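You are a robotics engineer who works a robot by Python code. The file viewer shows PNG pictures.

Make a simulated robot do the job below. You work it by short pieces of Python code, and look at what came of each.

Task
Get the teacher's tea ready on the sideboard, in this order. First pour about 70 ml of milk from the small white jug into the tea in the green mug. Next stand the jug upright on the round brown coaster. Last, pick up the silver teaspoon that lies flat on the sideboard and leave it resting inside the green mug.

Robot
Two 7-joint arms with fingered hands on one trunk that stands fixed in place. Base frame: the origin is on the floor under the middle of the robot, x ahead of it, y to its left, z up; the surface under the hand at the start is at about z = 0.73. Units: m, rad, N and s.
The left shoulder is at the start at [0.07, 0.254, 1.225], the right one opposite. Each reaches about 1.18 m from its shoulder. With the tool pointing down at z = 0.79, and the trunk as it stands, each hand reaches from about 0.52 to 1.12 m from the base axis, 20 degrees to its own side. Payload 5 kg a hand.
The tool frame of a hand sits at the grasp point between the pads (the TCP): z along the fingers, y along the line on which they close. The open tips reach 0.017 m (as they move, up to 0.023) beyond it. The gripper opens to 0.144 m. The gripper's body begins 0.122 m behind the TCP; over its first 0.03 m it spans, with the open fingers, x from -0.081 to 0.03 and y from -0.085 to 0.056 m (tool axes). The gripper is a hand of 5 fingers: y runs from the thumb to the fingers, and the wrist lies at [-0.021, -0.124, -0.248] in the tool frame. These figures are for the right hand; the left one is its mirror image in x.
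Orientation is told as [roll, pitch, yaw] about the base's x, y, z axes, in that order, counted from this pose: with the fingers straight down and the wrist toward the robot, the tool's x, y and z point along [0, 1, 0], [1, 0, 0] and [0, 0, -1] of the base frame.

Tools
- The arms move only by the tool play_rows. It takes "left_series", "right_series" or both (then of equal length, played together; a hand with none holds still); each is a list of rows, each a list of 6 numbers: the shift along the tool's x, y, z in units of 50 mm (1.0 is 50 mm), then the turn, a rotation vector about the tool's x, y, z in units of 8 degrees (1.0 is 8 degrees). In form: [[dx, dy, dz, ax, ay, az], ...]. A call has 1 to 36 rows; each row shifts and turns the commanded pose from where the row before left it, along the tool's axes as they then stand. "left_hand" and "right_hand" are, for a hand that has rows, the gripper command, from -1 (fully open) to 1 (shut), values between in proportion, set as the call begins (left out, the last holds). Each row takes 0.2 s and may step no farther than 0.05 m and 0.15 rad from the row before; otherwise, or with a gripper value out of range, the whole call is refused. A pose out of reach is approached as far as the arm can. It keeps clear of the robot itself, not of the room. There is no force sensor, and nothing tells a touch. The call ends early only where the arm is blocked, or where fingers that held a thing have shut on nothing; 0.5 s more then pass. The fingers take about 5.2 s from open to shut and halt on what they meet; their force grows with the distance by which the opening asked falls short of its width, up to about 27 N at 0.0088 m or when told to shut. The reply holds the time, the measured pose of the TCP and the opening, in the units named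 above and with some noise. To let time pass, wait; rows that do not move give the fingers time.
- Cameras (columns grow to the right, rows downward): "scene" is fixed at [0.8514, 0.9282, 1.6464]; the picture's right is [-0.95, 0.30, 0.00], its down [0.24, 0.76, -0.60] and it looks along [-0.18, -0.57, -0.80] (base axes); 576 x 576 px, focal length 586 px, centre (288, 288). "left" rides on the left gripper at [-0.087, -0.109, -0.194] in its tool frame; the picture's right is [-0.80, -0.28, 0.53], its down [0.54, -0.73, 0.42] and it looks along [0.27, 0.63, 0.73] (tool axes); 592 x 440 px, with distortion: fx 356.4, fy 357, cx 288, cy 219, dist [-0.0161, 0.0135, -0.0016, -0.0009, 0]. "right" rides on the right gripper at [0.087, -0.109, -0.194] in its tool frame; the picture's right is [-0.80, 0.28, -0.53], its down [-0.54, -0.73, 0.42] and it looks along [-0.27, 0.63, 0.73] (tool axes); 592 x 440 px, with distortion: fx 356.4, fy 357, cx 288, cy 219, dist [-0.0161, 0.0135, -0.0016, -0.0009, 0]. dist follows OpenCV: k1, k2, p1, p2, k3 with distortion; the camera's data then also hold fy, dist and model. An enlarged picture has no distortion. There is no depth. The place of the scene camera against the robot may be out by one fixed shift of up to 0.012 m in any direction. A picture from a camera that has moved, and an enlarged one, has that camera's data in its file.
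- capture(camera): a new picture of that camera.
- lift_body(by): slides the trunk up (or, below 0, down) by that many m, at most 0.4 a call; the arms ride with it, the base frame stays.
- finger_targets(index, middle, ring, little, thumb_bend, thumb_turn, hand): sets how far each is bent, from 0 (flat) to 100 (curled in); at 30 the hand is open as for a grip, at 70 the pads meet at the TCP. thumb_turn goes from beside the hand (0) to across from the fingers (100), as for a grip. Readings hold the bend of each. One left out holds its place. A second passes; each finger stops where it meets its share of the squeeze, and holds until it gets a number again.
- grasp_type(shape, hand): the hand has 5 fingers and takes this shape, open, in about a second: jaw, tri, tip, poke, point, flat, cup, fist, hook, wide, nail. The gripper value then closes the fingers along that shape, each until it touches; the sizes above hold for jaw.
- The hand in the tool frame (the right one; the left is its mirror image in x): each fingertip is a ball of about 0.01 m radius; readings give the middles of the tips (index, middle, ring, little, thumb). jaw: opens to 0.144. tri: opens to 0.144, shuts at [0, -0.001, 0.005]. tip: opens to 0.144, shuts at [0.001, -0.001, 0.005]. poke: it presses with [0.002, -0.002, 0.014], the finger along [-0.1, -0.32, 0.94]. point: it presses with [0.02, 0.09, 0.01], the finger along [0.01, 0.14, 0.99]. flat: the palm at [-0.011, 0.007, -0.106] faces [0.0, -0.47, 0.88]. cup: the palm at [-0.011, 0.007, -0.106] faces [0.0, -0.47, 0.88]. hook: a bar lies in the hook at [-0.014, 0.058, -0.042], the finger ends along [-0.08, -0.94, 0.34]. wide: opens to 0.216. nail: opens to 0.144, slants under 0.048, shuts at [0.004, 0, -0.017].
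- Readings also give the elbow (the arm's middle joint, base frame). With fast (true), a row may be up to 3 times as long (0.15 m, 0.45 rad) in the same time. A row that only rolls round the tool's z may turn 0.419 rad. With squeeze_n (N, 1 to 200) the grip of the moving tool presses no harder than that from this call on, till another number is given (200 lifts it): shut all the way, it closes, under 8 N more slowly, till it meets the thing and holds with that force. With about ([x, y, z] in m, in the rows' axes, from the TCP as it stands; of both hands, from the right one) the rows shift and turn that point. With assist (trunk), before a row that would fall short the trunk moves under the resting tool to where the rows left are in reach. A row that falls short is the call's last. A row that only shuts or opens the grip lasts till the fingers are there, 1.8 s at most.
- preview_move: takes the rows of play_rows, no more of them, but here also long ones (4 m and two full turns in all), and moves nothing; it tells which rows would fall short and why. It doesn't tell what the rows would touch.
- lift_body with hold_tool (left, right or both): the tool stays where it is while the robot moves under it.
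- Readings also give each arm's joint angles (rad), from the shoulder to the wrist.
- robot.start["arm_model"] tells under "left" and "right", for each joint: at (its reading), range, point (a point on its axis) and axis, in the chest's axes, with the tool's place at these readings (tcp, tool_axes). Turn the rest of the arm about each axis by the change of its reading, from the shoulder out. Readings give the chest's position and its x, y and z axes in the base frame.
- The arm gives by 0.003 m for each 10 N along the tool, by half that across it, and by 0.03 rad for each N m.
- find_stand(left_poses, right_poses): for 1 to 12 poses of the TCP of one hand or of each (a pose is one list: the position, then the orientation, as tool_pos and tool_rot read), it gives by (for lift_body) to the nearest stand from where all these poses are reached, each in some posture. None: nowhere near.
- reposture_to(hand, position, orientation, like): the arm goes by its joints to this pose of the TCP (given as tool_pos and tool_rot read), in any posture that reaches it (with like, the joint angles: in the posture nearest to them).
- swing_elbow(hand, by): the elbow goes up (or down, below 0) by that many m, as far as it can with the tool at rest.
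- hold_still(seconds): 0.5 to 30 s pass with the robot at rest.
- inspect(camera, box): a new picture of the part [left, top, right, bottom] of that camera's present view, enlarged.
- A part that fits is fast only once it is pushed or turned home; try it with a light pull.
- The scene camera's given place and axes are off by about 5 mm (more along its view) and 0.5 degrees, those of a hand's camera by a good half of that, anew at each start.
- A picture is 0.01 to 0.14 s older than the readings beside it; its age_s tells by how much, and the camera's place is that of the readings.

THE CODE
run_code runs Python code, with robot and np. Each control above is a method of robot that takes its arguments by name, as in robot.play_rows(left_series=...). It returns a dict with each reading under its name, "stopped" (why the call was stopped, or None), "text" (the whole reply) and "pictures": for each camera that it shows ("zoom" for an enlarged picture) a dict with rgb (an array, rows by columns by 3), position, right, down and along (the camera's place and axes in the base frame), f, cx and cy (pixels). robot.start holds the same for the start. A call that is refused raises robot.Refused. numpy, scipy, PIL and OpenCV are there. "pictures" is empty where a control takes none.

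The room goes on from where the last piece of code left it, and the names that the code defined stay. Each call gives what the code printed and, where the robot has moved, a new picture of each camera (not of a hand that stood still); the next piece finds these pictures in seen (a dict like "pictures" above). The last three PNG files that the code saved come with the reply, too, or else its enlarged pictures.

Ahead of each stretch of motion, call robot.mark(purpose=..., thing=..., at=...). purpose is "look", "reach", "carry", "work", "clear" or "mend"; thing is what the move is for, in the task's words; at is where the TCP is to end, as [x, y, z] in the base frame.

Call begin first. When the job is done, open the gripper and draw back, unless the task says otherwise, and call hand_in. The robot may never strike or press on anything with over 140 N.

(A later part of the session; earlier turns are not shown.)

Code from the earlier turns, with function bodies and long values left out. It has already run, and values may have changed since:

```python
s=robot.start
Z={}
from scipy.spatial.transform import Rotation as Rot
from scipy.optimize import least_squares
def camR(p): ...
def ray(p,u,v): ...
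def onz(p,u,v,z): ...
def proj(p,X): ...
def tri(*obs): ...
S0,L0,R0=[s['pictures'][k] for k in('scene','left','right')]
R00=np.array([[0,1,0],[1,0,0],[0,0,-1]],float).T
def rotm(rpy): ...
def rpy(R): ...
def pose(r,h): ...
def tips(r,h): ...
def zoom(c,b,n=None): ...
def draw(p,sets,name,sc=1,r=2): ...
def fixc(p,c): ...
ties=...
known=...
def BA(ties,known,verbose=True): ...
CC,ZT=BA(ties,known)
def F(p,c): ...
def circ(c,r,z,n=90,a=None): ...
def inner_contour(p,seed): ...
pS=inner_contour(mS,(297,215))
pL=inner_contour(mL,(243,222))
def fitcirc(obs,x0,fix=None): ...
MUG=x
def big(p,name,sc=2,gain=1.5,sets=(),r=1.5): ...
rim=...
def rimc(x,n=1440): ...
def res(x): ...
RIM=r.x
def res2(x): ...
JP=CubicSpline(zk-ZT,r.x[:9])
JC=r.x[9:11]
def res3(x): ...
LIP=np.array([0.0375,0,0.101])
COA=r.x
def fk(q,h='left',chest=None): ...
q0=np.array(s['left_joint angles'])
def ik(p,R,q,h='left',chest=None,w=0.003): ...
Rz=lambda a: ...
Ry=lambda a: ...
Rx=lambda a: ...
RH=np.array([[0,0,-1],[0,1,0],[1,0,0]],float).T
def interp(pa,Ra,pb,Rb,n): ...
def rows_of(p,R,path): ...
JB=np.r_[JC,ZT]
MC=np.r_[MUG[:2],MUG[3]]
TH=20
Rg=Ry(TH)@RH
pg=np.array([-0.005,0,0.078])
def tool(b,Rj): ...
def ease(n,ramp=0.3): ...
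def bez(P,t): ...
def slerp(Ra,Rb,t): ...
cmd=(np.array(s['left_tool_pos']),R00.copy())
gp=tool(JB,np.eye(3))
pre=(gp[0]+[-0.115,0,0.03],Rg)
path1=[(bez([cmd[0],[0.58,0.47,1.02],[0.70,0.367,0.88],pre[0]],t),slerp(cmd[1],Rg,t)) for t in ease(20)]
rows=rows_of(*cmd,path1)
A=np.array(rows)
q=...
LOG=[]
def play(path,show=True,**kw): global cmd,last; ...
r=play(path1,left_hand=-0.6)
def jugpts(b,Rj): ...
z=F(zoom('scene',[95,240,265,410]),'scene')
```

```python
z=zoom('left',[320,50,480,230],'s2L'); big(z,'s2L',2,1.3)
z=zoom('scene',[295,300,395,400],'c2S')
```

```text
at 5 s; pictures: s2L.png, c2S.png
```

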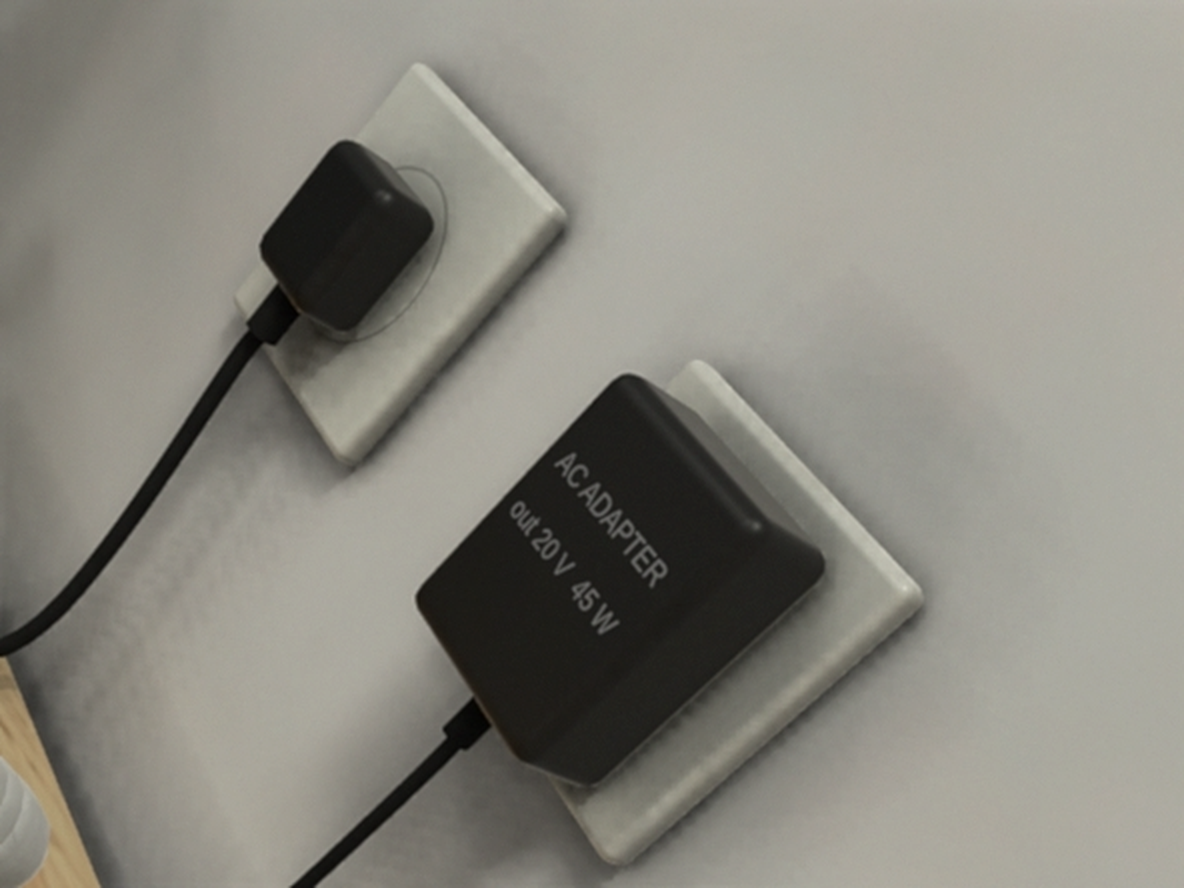

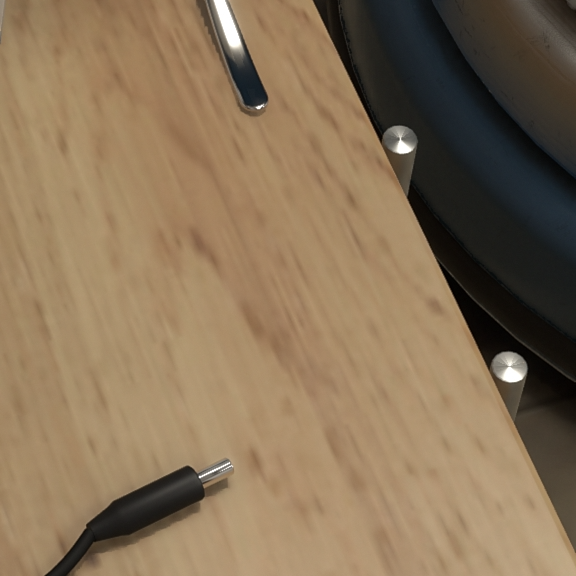

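```python
def unfix(p,raw): 
    q=dict(p)
    for k in('position','right','down','along'): q[k]=raw[k]
    return q
preL=unfix(Z['pre_L'],Z['s2L']); preS=unfix(Z['pre_S'],S0)
T={t[0]:t for t in ties}
T['sock1'][2].append(('left',Z['s2L'],910/2,592/2,3)); T['sock2'][2].append(('left',Z['s2L'],559/2,215/2,3)); T['sock3'][2].append(('left',Z['s2L'],414/2,65/2,3))
ties.append(('spout',None,[('scene',Z['jug'],163/2,452/2,2),('left',Z['Ljug'],412/2,155/2,3),('right',Z['Rjug'],283/2,158/2,3),('left',preL,992/2,318/2,6)]))
t1=tips(last,'left'); known+=[('scene',preS,661/2,300/2,t1[4],2),('scene',preS,768/2,735/2,t1[0],2)]
CC,ZT=BA(ties,known)
def refit():
    global RIM,JC,JB,MUG,MC,COA,TEA0
    rr=[(F(Z['jug'],'scene'),rim[0][1]),(F(Z['Ljug'],'left'),rim[1][1]),(F(Z['Rjug'],'right'),rim[2][1]),
        (F(preL,'left'),[(700,102),(660,130),(652,200),(680,285),(735,375),(810,450),(890,497),(950,510),(993,480),(1002,400),(995,325),(940,255),(860,182),(780,125)])]
    def res(x):
        C=rimc(x);out=[]
        for i,(p,pts) in enumerate(rr):
            uv=proj(p,C)+(x[8+2*(i-1):10+2*(i-1)] if i else 0); t=np.gradient(uv,axis=0);t/=np.linalg.norm(t,axis=1)[:,None]
            for q in np.array(pts)/2:
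                k=np.argmin(np.linalg.norm(uv-q,axis=1)); d=q-uv[k]; out.append(t[k,0]*d[1]-t[k,1]*d[0])
        return np.r_[out,x[8:]/2]
    r=least_squares(res,np.r_[RIM[:8],np.zeros(6)],x_scale=[.01]*4+[.3,.01,.3,.01]+[10]*6);print('rim',r.x,np.abs(r.fun).max())
    RIM=r.x; JC=RIM[:2]+[0.0003,0]; JB=np.r_[JC,ZT]
    mS,mL=F(Z['mug'],'scene'),F(Z['Lmug'],'left')
    MUG,e=fitcirc([(mS,pS),(mL,pL)],MUG);print('mug',MUG,e); MC=np.r_[MUG[:2],MUG[3]]
    sp=F(Z['spoon'],'scene')
    cp=np.array([onz(sp,u,v,ZT+0.005) for u,v in[(36,140),(60,90),(135,66),(205,88),(231,135),(205,185),(133,210),(62,190)]])
    COA=least_squares(lambda y:np.linalg.norm(cp[:,:2]-y[:2],axis=1)-y[2],[.62,.1,.05]).x;print('coaster',COA)
refit()
```

```text
cost 9.585234807303951 maxres 1.2742073304212136
[[ 0.0019  0.0044  0.0088 -0.0012  0.0003  0.0047]
 [ 0.0013  0.0015  0.001   0.0049  0.0017 -0.0064]
 [-0.0011  0.0008 -0.0026 -0.0025 -0.0027  0.0019]]
table 0.7300819945277912 0.0017111274075884318
n1 [0.9544 0.1541 0.7301] [0.0011 0.0014 0.0017]
n2 [0.8885 0.1541 0.7301] [0.001  0.0013 0.0017]
n3i [0.8929 0.2998 0.7301] [0.0009 0.001  0.0017]
n4 [0.9543 0.3045 0.7301] [0.0012 0.0011 0.0017]
ctip [0.6276 0.4966 0.7364] [0.0009 0.0011 0.0024]
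cend [0.6741 0.5037 0.7344] [0.0009 0.0011 0.0022]
spend [0.5735 0.3781 0.7324] [0.0012 0.0017 0.0032]
hand [0.5124 0.4597 0.6708] [0.0012 0.0015 0.0032]
sock1 [0.9935 0.4594 0.941 ] [0.0011 0.001  0.0012]
sock2 [0.9942 0.6096 0.9409] [0.0011 0.001  0.0013]
sock3 [0.9939 0.6911 0.9409] [0.0012 0.0011 0.0015]
sock4 [ 0.9935 -0.0408  0.942 ] [0.0017 0.0031 0.0028]
sock5 [0.9944 0.0389 0.8591] [0.0016 0.0026 0.0028]
spout [0.9729 0.3674 0.8289] [0.0009 0.0009 0.0013]
rim [ 0.935   0.3682  0.0297  0.8292 -0.008   0.0078  0.3381  0.0003  0.207   0.9059 -2.0189 -0.6368  1.1494  0.5475] 2.0106189143654207
mug [0.5882 0.6851 0.0384 0.8249] 0.11720241530763925
coaster [0.6221 0.1087 0.0501]
at 5 s; pictures: none, as the robot has not moved
```

```python
def rebase():
    global cmd
    cmd=(pose(last,'left')[0],cmd[1])
rebase()
pg=np.array([0.001,0,0.076]); gp=tool(JB,np.eye(3))
robot.mark(purpose='reach',thing='small white jug',at=[float(v) for v in gp[0]])
path=[(bez([cmd[0],gp[0]+[-0.06,0,0.003],gp[0]],t),Rg) for t in ease(9)]
r=play(path,left_hand=-0.36)
if r['stopped'] is None and np.linalg.norm(pose(r,'left')[0]-gp[0])<0.003:
    Z['g0']=zoom('scene',[95,290,215,410])
    r=play([cmd]*8,left_hand=1,squeeze_n=22)
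z=F(zoom('scene',[95,290,215,410]),'scene'); big(z,'b',2,1.3,jugpts(JB,np.eye(3))+[(tips(last,'left'),'yellow')])
z=F(zoom('left',[200,170,440,380]),'left'); Z['g_L']=z; big(z,'a',2,1.4,jugpts(JB,np.eye(3))+[(tips(last,'left'),'yellow')])
```

```text
stopped None clock 7.5 pos [0.9361 0.3718 0.8064] err [-0.0002  0.0036  0.0003] rot err deg [ 0.17 -0.02  0.01]
left_grip_width 0.1
left_bend [43.0, 43.0, 43.0, 44.0, 42.0, 99.0]
left_fingertips [[-0.0083, 0.059, 0.0054], [0.0147, 0.0576, 0.0059], [0.0396, 0.0596, 0.0003], [0.0601, 0.06, -0.017], [0.0002, -0.0595, 0.0049]]
left_joint angles [0.387, 0.232, -0.302, 1.485, -0.789, -1.065, 2.501]
left_elbow [0.2744, 0.3515, 0.8138]
chest position [0.0073, 0.0015, 1.2241]
at 7 s; pictures: scene, left, b.png, a.png
```

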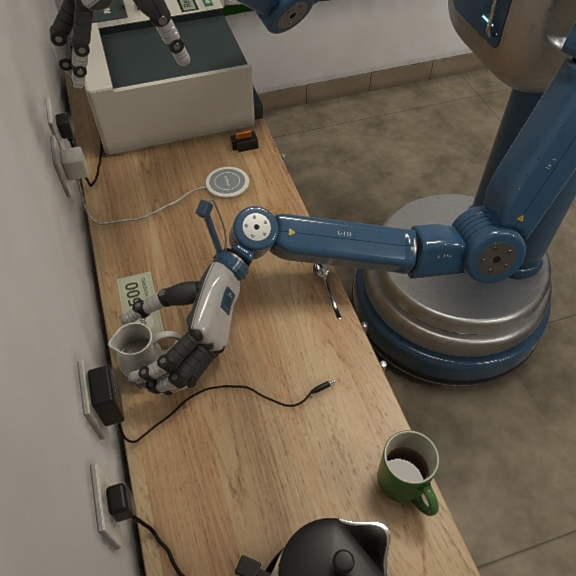

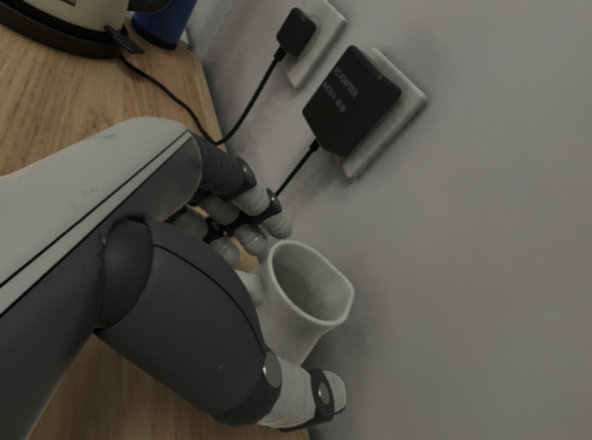

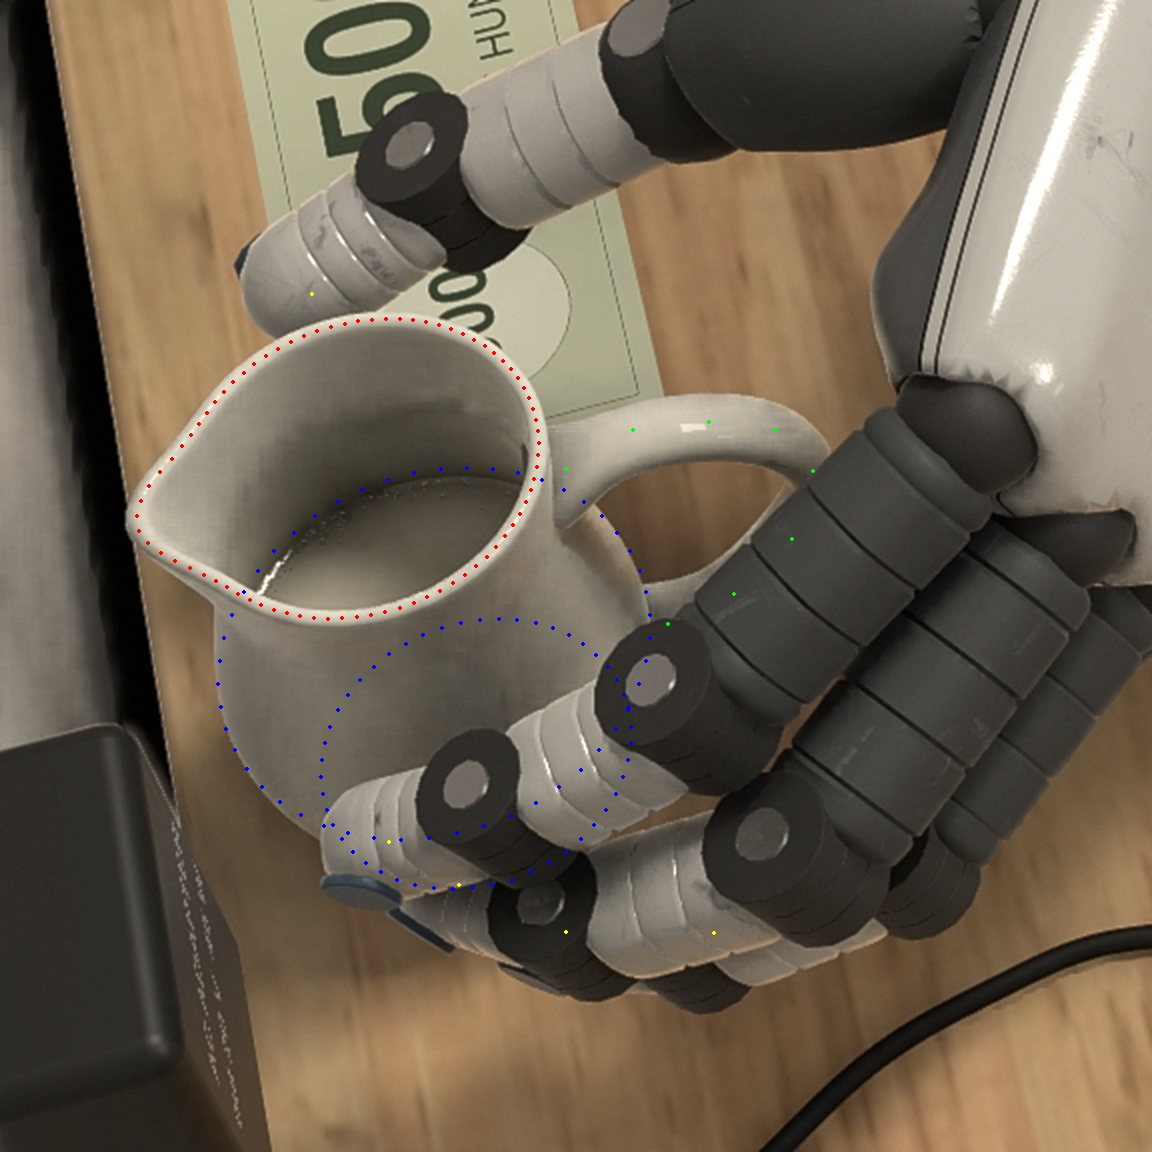

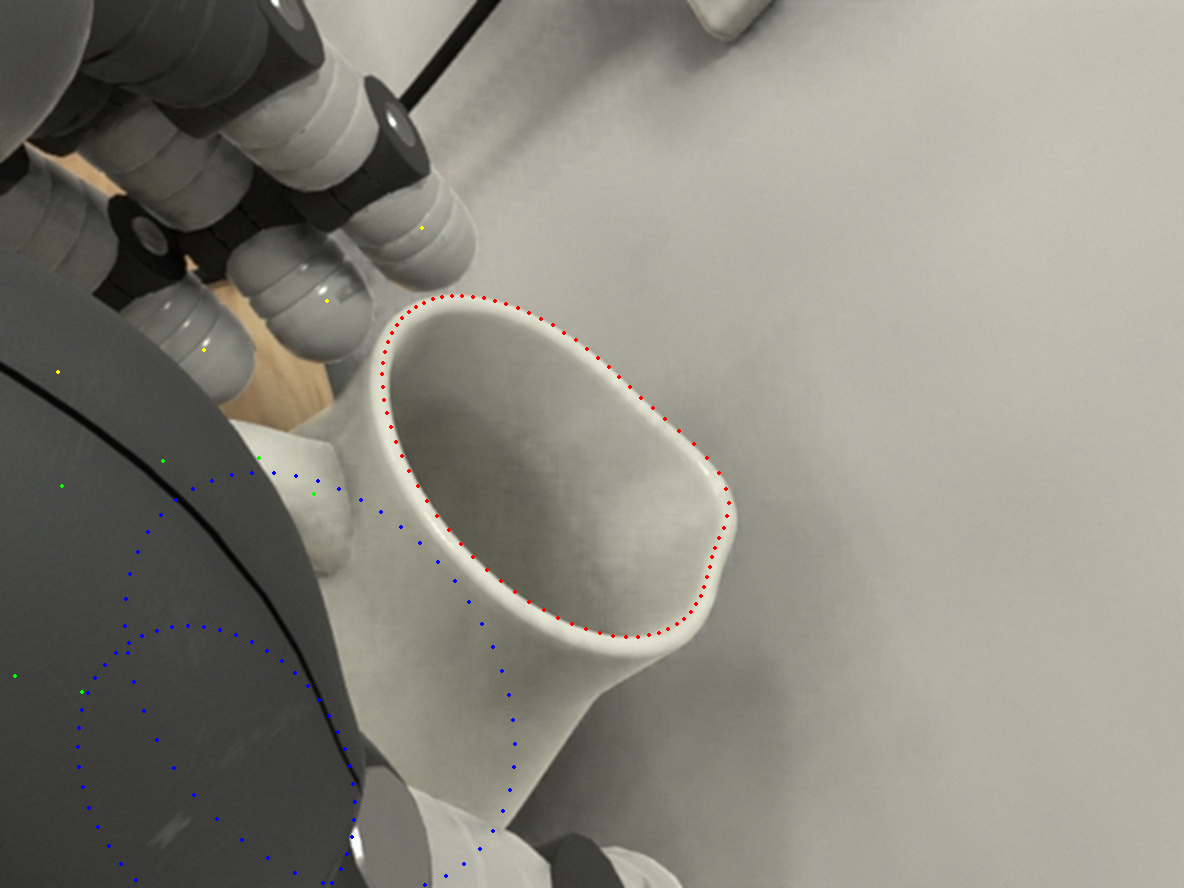

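```python
rebase()
path=interp(*cmd,gp[0]+[0,0.0005,0],Rg,2); path+=[path[-1]]*6
r=play(path,left_hand=1,squeeze_n=22)
z=F(zoom('scene',[95,290,215,410]),'scene'); Z['g_S']=z; big(z,'b',2,1.3,jugpts(JB,np.eye(3))+[(tips(last,'left'),'yellow')])
z=F(zoom('left',[200,170,440,380]),'left'); Z['g_L']=z; big(z,'a',2,1.4,jugpts(JB,np.eye(3))+[(tips(last,'left'),'yellow')])
```

```text
stopped None clock 9.5 pos [0.9358 0.3682 0.8065] err [-0.0005 -0.0005  0.0004] rot err deg [ 0.17 -0.02 -0.1 ]
left_grip_width 0.0572
left_bend [55.0, 52.0, 52.0, 45.0, 54.0, 100.0]
left_fingertips [[-0.0078, 0.0359, 0.006], [0.0153, 0.0418, 0.0051], [0.0383, 0.0438, 0.0002], [0.0601, 0.0573, -0.0175], [-0.0002, -0.0404, 0.0048]]
left_joint angles [0.389, 0.229, -0.302, 1.484, -0.792, -1.065, 2.501]
left_elbow [0.2769, 0.3511, 0.8147]
chest position [0.0073, 0.0016, 1.224]
at 10 s; pictures: scene, left, b.png, a.png
```

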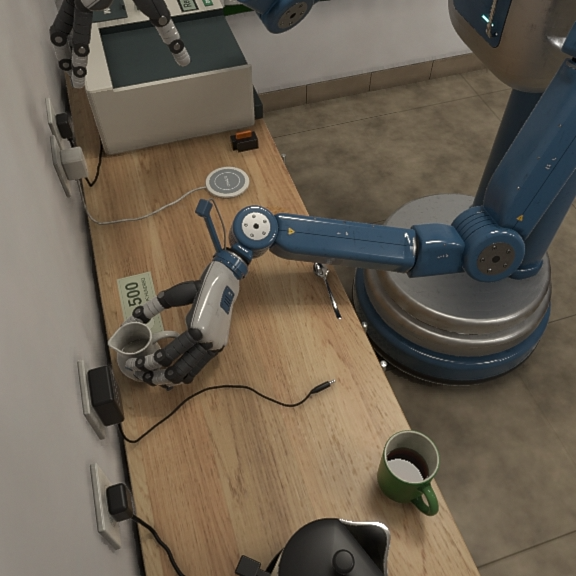

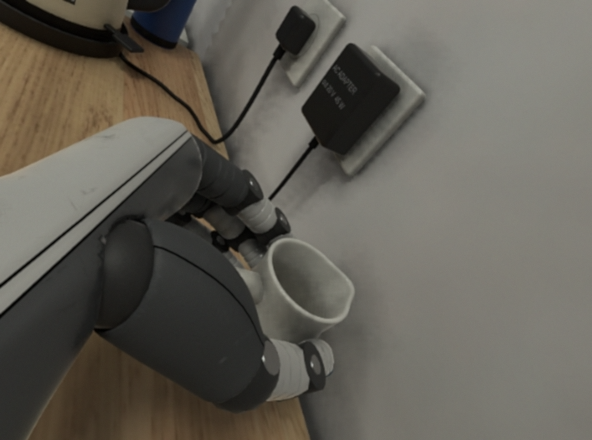

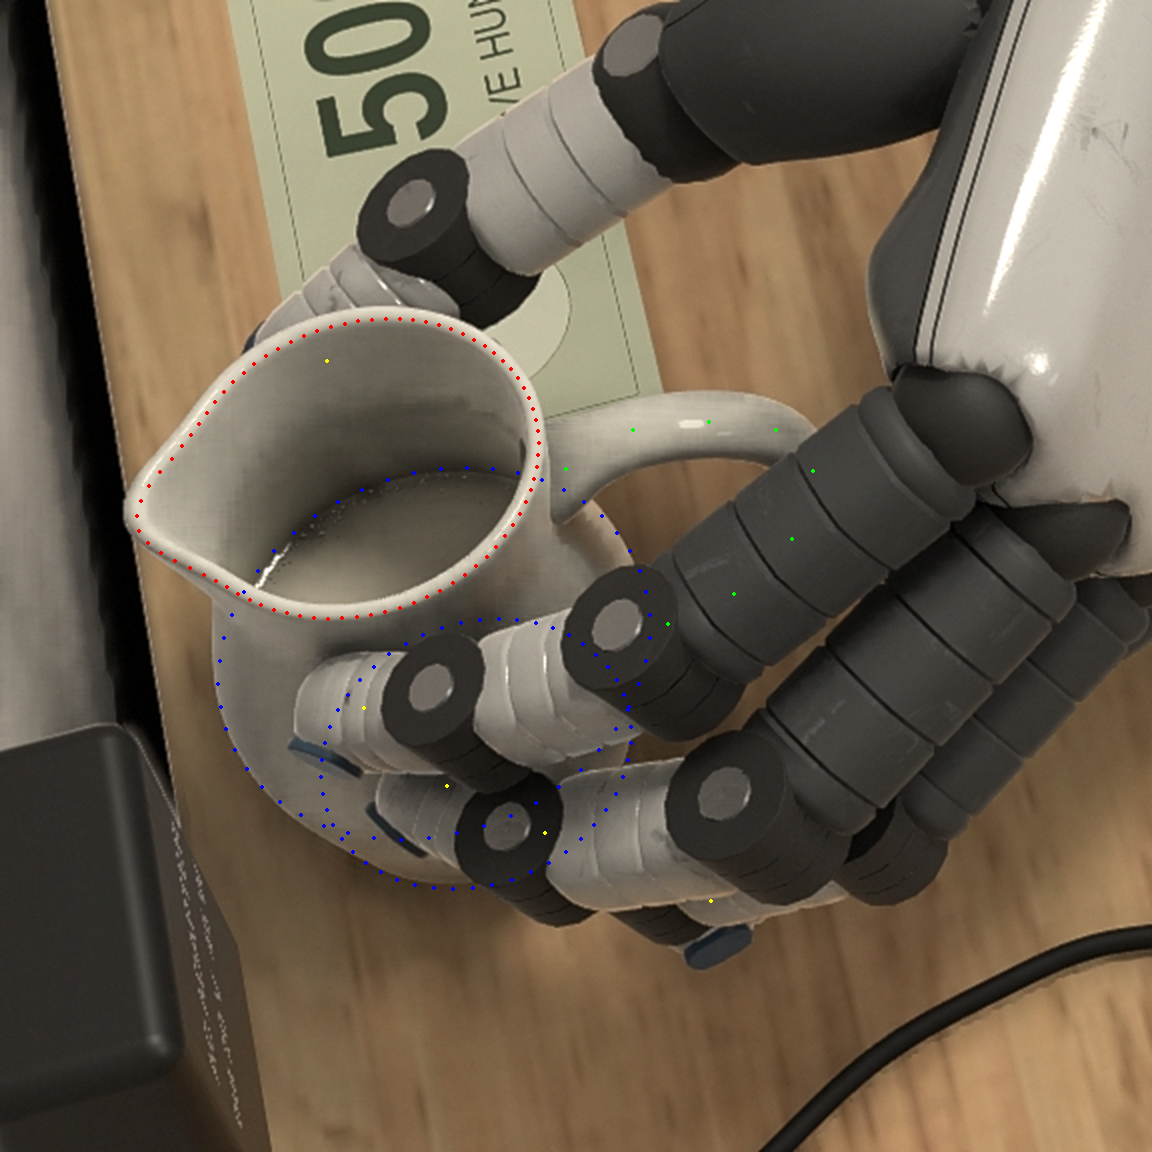

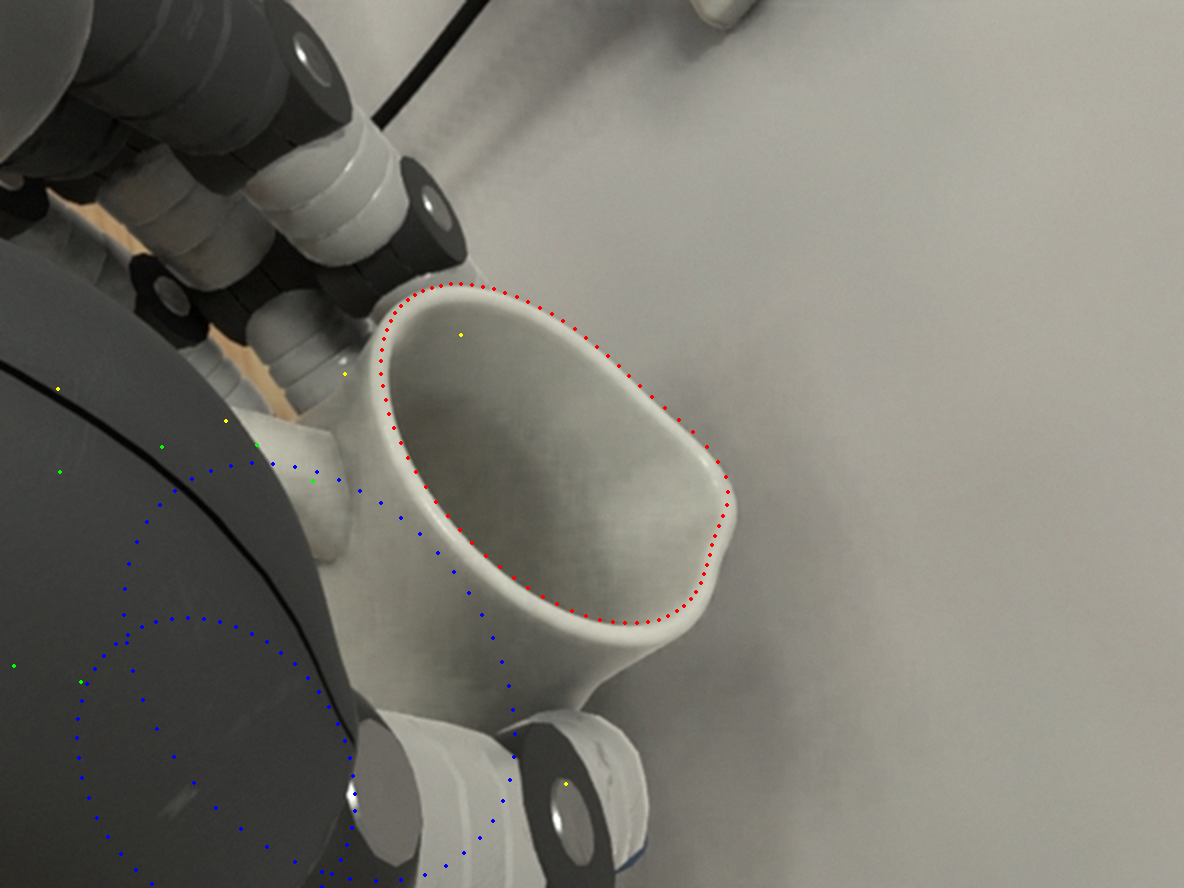

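```python
p,R=pose(last,'left'); pg=p-(JB+[0,-0.001,0]); print(pg); GR=last
LIP=np.array([0.0375,0,0.100]); AZ=-35
JS=np.vstack([circ([0,0],float(JP(h)),h,36) for h in np.linspace(0.0,0.1,21)]+[[LIP]])
mS=F(Z['mug'],'scene'); hp=onz(mS,425,500,0.80); haz=np.arctan2(*(hp-MC)[[1,0]]); print('mug handle az',np.degrees(haz),np.linalg.norm((hp-MC)[:2]))
MS=np.vstack([circ(MC,0.04,z,60) for z in np.linspace(ZT,MC[2]+.001,12)]+[[[MC[0]+r*np.cos(haz)-w*np.sin(haz),MC[1]+r*np.sin(haz)+w*np.cos(haz),z] for r,z in((.045,.818),(.055,.82),(.065,.817),(.075,.808),(.08,.79)) for w in(-.007,.007)]])
KS=np.vstack([circ([.755,.81],0.085,z,40) for z in np.linspace(ZT,0.97,12)]+[[[.68,.78,.94],[.68,.78,.96]]])
from scipy.spatial import cKDTree
mt,kt=cKDTree(MS),cKDTree(KS)
HP=np.vstack([last['left_fingertips'],[[x,y,z] for x in(-.01,.016,.04,.065) for y,z in((.06,-.02),(.068,-.05),(.04,-.1),(-.02,-.15))],[[0,-.05,-.03],[0,-.05,-.07],[-.087,-.109,-.194]]])
def jugpose(t,e,h,az=AZ):
    Rj=Rz(az)@Ry(t); return MC+Rz(az)@[e,0,h]-Rj@LIP,Rj
def check(jp):
    for b,Rj in jp:
        P,RR=tool(b,Rj); H=P+HP@RR.T; J=b+JS@Rj.T
        print(b.round(3),'tilt',round(np.degrees(np.arccos(min(1,Rj[2,2])))),'jug-mug',mt.query(J)[0].min().round(3),'hand-mug',(mt.query(H)[0].min()-.012).round(3),'kettle',(kt.query(np.vstack([H,J]))[0].min()-.012).round(3))
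b0=cmd[0]-pg; b1,R1j=jugpose(25,-0.015,0.105)
sm=lambda x:(lambda y:y*y*(3-2*y))(np.clip(x,0,1))
carry=[(bez([b0,b0+[-0.005,0,0.13],[0.70,0.43,0.88],[0.60,0.62,0.87],b1],t),Rz(AZ*sm((t-.1)/.9))@Ry(25*sm((t-.72)/.28))) for t in ease(30)]
check(carry)
def pourpose(t): return jugpose(t,np.interp(t,[25,55,70],[-.015,-.012,-.012]),np.interp(t,[25,35,45,55,62,72],[.105,.072,.048,.032,.026,.021]))
check([pourpose(t) for t in range(25,78,5)])
path=[tool(*j) for j in carry]; A=np.array(rows_of(*cmd,path)); print(np.linalg.norm(A[:,:3],axis=1).round(2),np.linalg.norm(A[:,3:],axis=1).max()*8/57.3)
print(robot.preview_move(left_series=rows_of(*cmd,path+[tool(*pourpose(t)) for t in(40,55,65,72,80)]))['text'])
```

```text
[0.0005 0.001  0.0764]
mug handle az 95.33761449748489 0.06861857525884815
[0.936 0.368 0.732] tilt 0 jug-mug 0.393 hand-mug 0.309 kettle 0.293
[0.935 0.368 0.737] tilt 0 jug-mug 0.392 hand-mug 0.308 kettle 0.293
[0.934 0.368 0.746] tilt 0 jug-mug 0.391 hand-mug 0.307 kettle 0.292
[0.931 0.369 0.757] tilt 0 jug-mug 0.388 hand-mug 0.304 kettle 0.29
[0.925 0.371 0.77 ] tilt 0 jug-mug 0.383 hand-mug 0.299 kettle 0.287
[0.916 0.374 0.784] tilt 0 jug-mug 0.374 hand-mug 0.291 kettle 0.282
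[0.903 0.378 0.798] tilt 0 jug-mug 0.362 hand-mug 0.28 kettle 0.274
[0.887 0.385 0.81 ] tilt 0 jug-mug 0.347 hand-mug 0.266 kettle 0.264
[0.869 0.393 0.822] tilt 0 jug-mug 0.329 hand-mug 0.25 kettle 0.252
[0.849 0.403 0.832] tilt 0 jug-mug 0.309 hand-mug 0.231 kettle 0.238
[0.828 0.415 0.84 ] tilt 0 jug-mug 0.288 hand-mug 0.211 kettle 0.223
[0.805 0.428 0.847] tilt 0 jug-mug 0.265 hand-mug 0.189 kettle 0.208
[0.782 0.443 0.853] tilt 0 jug-mug 0.24 hand-mug 0.167 kettle 0.192
[0.759 0.459 0.858] tilt 0 jug-mug 0.215 hand-mug 0.145 kettle 0.176
[0.736 0.477 0.861] tilt 0 jug-mug 0.189 hand-mug 0.124 kettle 0.161
[0.713 0.497 0.864] tilt 0 jug-mug 0.162 hand-mug 0.102 kettle 0.146
[0.69  0.517 0.866] tilt 0 jug-mug 0.135 hand-mug 0.082 kettle 0.132
[0.669 0.539 0.867] tilt 0 jug-mug 0.108 hand-mug 0.068 kettle 0.119
[0.648 0.561 0.867] tilt 0 jug-mug 0.081 hand-mug 0.058 kettle 0.109
[0.627 0.584 0.867] tilt 0 jug-mug 0.058 hand-mug 0.051 kettle 0.102
[0.608 0.607 0.866] tilt 1 jug-mug 0.043 hand-mug 0.056 kettle 0.096
[0.59  0.631 0.865] tilt 5 jug-mug 0.038 hand-mug 0.056 kettle 0.091
[0.573 0.654 0.863] tilt 10 jug-mug 0.033 hand-mug 0.054 kettle 0.086
[0.558 0.675 0.862] tilt 15 jug-mug 0.03 hand-mug 0.06 kettle 0.083
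[0.545 0.694 0.86 ] tilt 19 jug-mug 0.027 hand-mug 0.065 kettle 0.082
[0.534 0.709 0.858] tilt 22 jug-mug 0.022 hand-mug 0.066 kettle 0.084
[0.525 0.722 0.857] tilt 24 jug-mug 0.021 hand-mug 0.07 kettle 0.086
[0.519 0.73  0.856] tilt 25 jug-mug 0.026 hand-mug 0.074 kettle 0.089
[0.515 0.736 0.855] tilt 25 jug-mug 0.03 hand-mug 0.076 kettle 0.092
[0.513 0.737 0.855] tilt 25 jug-mug 0.031 hand-mug 0.077 kettle 0.092
[0.513 0.737 0.855] tilt 25 jug-mug 0.031 hand-mug 0.077 kettle 0.092
[0.509 0.741 0.846] tilt 30 jug-mug 0.026 hand-mug 0.068 kettle 0.091
[0.505 0.744 0.837] tilt 35 jug-mug 0.02 hand-mug 0.059 kettle 0.09
[0.501 0.746 0.832] tilt 40 jug-mug 0.018 hand-mug 0.053 kettle 0.088
[0.498 0.748 0.829] tilt 45 jug-mug 0.015 hand-mug 0.046 kettle 0.086
[0.495 0.75  0.829] tilt 50 jug-mug 0.014 hand-mug 0.041 kettle 0.083
[0.494 0.751 0.83 ] tilt 55 jug-mug 0.013 hand-mug 0.035 kettle 0.08
[0.492 0.752 0.835] tilt 60 jug-mug 0.013 hand-mug 0.033 kettle 0.076
[0.491 0.753 0.841] tilt 65 jug-mug 0.014 hand-mug 0.032 kettle 0.072
[0.491 0.753 0.848] tilt 70 jug-mug 0.015 hand-mug 0.032 kettle 0.067
[0.491 0.753 0.856] tilt 75 jug-mug 0.017 hand-mug 0.033 kettle 0.063
[0.04 0.11 0.18 0.24 0.29 0.33 0.38 0.42 0.46 0.49 0.52 0.54 0.56 0.58 0.59 0.6  0.61 0.61 0.61 0.61 0.58 0.51 0.45 0.4  0.36 0.32 0.26 0.2  0.13 0.04] 0.0920418870927762
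every row is in reach
left fingertips at the last pose, as now bent (base frame): [[0.581, 0.734, 0.872], [0.566, 0.752, 0.876], [0.548, 0.766, 0.886], [0.541, 0.787, 0.907], [0.531, 0.676, 0.875]]
at 10 s; pictures: scene
```

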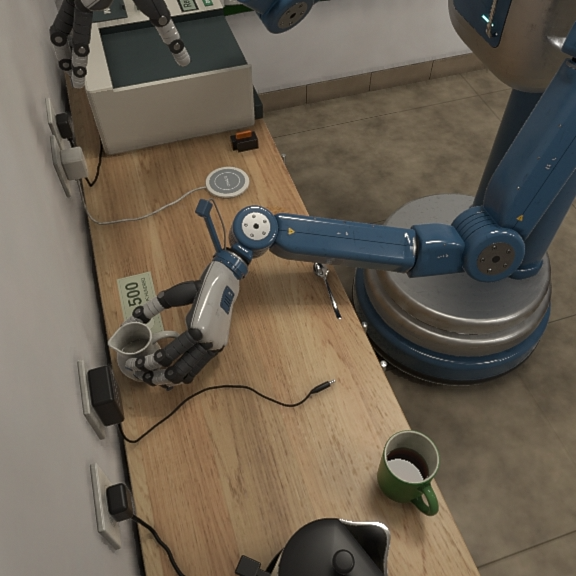

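```python
carry=[(bez([b0,b0+[-0.005,0,0.13],[0.70,0.43,0.89],[0.60,0.62,0.89],b1],t),Rz(AZ*sm((t-.1)/.9))@Ry(25*sm((t-.7)/.3))) for t in ease(30)]
path=[tool(*j) for j in carry]
robot.mark(purpose='carry',thing='small white jug',at=[float(v) for v in path[-1][0]])
r=play(path)
def jugnow():
    p,R=pose(last,'left'); Rj=R@Rg.T; return p-Rj@pg,Rj
def look(tag):
    b,Rj=jugnow(); sets=jugpts(b,Rj)[:1]+[(circ(MC,MUG[2],MC[2]),'cyan')]
    z=F(zoom('scene',[340,390,526,576]),'scene'); Z[tag+'S']=z; big(z,'b',2,1.3,sets)
    z=F(zoom('left',[200,170,440,380]),'left'); Z[tag+'L']=z; big(z,'a',2,1.4,sets)
    print('tilt',np.degrees(np.arccos(Rj[2,2])),'lip rel',Rz(-AZ)@(b+Rj@LIP-MC))
look('c')
```

```text
stopped None clock 15.9 pos [0.5405 0.7184 0.9258] err [-0.0003 -0.0011  0.0016] rot err deg [-0.22 -0.31 -0.17]
left_grip_width 0.0547
left_bend [57.0, 54.0, 53.0, 45.0, 55.0, 100.0]
left_fingertips [[-0.0076, 0.0328, 0.0061], [0.0165, 0.0407, 0.0045], [0.0391, 0.0421, 0.0003], [0.0601, 0.0573, -0.0175], [0.0003, -0.0381, 0.0046]]
left_joint angles [-0.923, 0.942, 0.965, 2.011, 1.077, -0.703, 1.201]
left_elbow [-0.1185, 0.6461, 1.0572]
chest position [0.0052, 0.004, 1.2245]
tilt 24.62174262563881 lip rel [-0.0147 -0.0012  0.1069]
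at 16 s; pictures: scene, left, b.png, a.png
```

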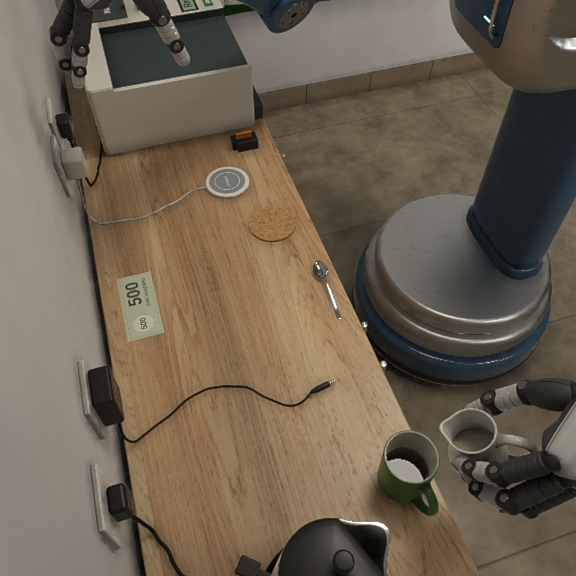

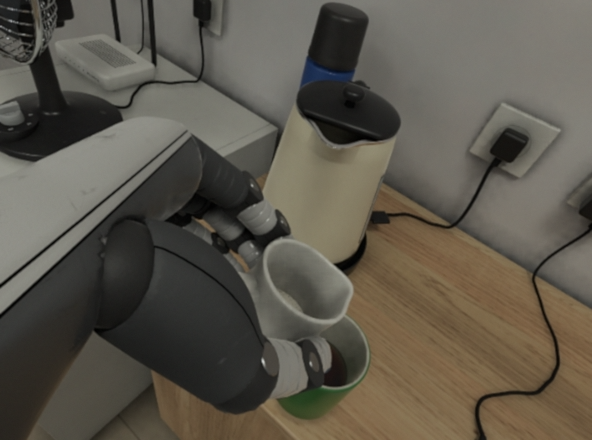

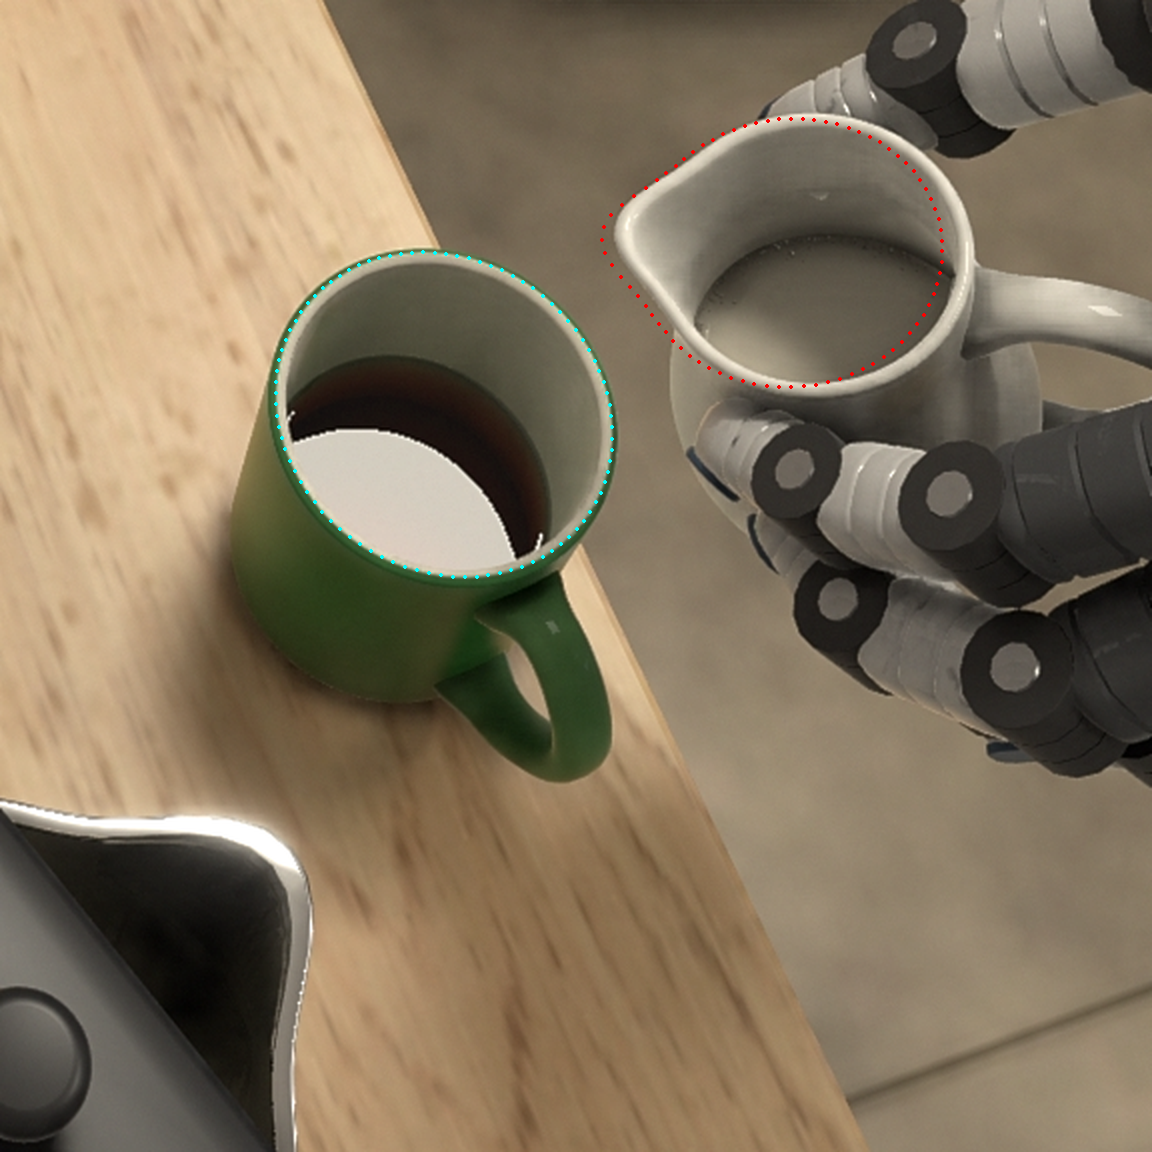

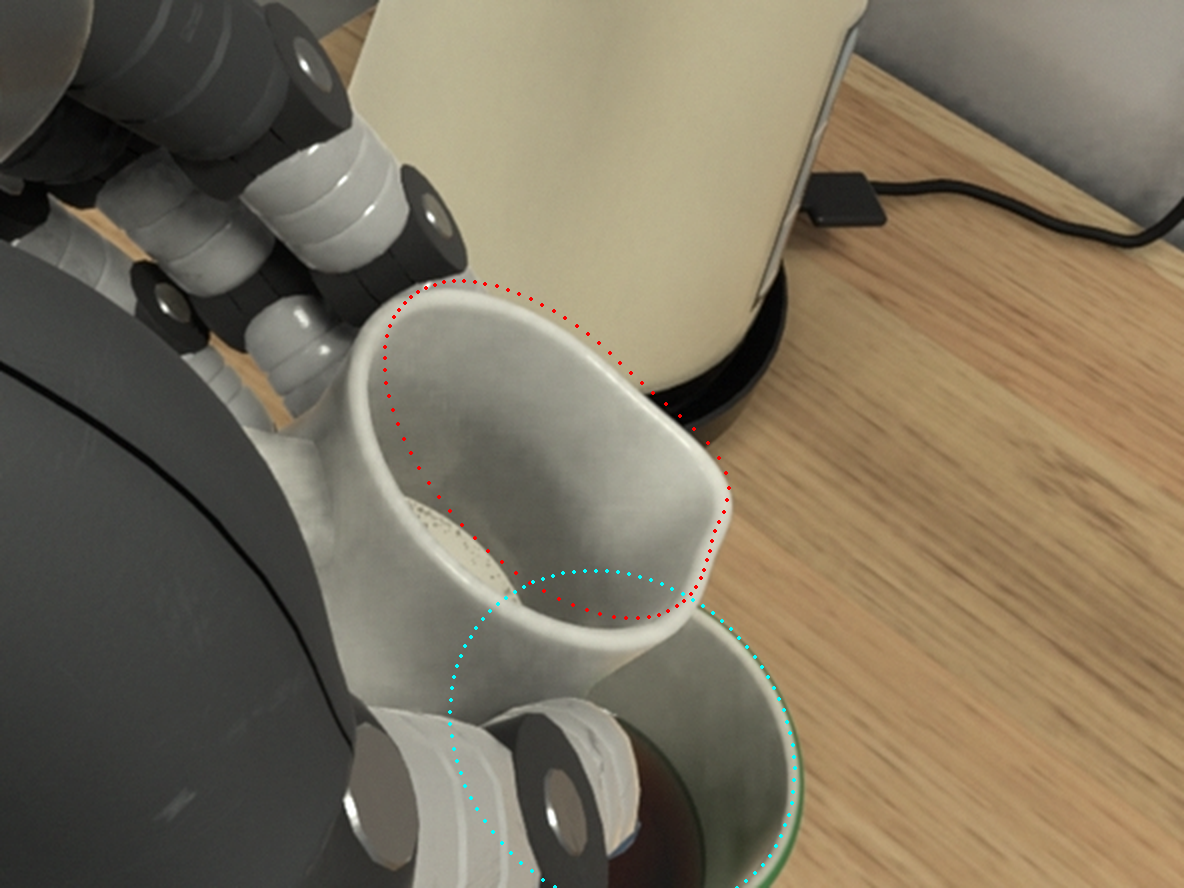

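```python
def rimlocal(n=1440):
    x=RIM.copy(); x[:2]=0; x[3]=RIM[3]-ZT; x[4]=0; return rimc(x,n)
RL=rimlocal()
def fitjug(rims,sils=(),init=None):
    b,Rj=jugnow() if init is None else init; piv=np.array([0,0,.075])
    def P(x):
        R2=Rj@Rot.from_rotvec(x[3:6]).as_matrix(); return b+Rj@(piv+x[:3])-R2@piv,R2
    def res(x):
        b2,R2=P(x); C=b2+RL@R2.T; out=[]
        for p,pts in rims:
            sh=x[6:9] if p['rgb'].shape[0]==576 else 0
            uv=proj(p,C+sh); t=np.gradient(uv,axis=0);t/=np.linalg.norm(t,axis=1)[:,None]
            for q in np.array(pts):
                k=np.argmin(np.linalg.norm(uv-q,axis=1)); d=q-uv[k]; out.append(t[k,0]*d[1]-t[k,1]*d[0])
        zz=np.linspace(0,.095,200)
        for p,pts in sils:
            sh=x[6:9] if p['rgb'].shape[0]==576 else 0
            for q in np.array(pts):
                o,d=ray(p,*q); o=R2.T@(o-b2-sh); d=R2.T@d; Q=o+np.outer((zz-o[2])/d[2],d)
                out.append(np.min(np.linalg.norm(Q[:,:2],axis=1)-JP(zz))*1500)
        return np.r_[out,x[6:9]/0.001]
    r=least_squares(res,np.zeros(9),x_scale=[.005]*3+[.1]*3+[.005]*3,loss='soft_l1')
    sd=np.sqrt(np.diag(np.linalg.inv(r.jac.T@r.jac)))
    b2,R2=P(r.x); print('shift',r.x[:3],'rot deg',np.degrees(r.x[3:6]),'sd',np.degrees(sd[3:6]),'cam',r.x[6:],'res',np.abs(r.fun).max().round(2))
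    print('tilt',np.degrees(np.arccos(R2[2,2])),'lip rel',Rz(-AZ)@(b2+R2@LIP-MC)); return b2,R2
h=lambda L:np.array(L)/2
b2,R2=fitjug([(Z['cS'],h([(624,232),(640,200),(700,158),(760,128),(820,121),(890,140),(945,190),(966,255),(955,315),(915,362),(860,386),(800,390),(740,375),(690,335),(650,285)])),
(Z['cL'],h([(725,500),(705,455),(650,402),(580,343),(510,303),(450,293),(395,312),(362,365),(362,430),(395,500),(450,565),(520,615),(600,640),(660,632),(695,595),(710,550)]))],
[(Z['cS'],h([(671,380),(680,435),(1040,390),(1030,350)])),(Z['cL'],h([(590,690),(630,665),(340,365),(305,412)]))])
big(Z['cS'],'b',2,1.3,jugpts(b2,R2)+[(tips(last,'left'),'yellow')]);big(Z['cL'],'a',2,1.4,jugpts(b2,R2))
T_=(tips(last,'left')-b2)@R2; print(T_, np.hypot(T_[:,0],T_[:,1])-JP(T_[:,2]))
T_=(tips(GR,'left')-JB+[0,.001,0]); print(T_, np.hypot(T_[:,0],T_[:,1])-JP(T_[:,2]))
```

```text
shift [-0.0029 -0.0033 -0.0002] rot deg [ 0.2619 -3.27   -1.2401] sd [0.4044 0.3363 1.2037] cam [ 0.0015  0.0028 -0.0006] res 2.79
tilt 21.35032438947003 lip rel [-0.0179 -0.0054  0.1104]
[[ 0.0112  0.0373  0.0809]
 [ 0.0001  0.0449  0.0593]
 [-0.0127  0.046   0.0402]
 [-0.0377  0.0606  0.0279]
 [ 0.0083 -0.0337  0.0745]] [0.0094 0.011  0.0099 0.0349 0.0045]
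[[ 0.0089  0.0368  0.0818]
 [ 0.0001  0.0428  0.0604]
 [-0.0123  0.0449  0.0405]
 [-0.0364  0.0585  0.0261]
 [ 0.005  -0.0395  0.0748]] [0.0083 0.0092 0.0088 0.0329 0.0096]
at 16 s; pictures: b.png, a.png
```

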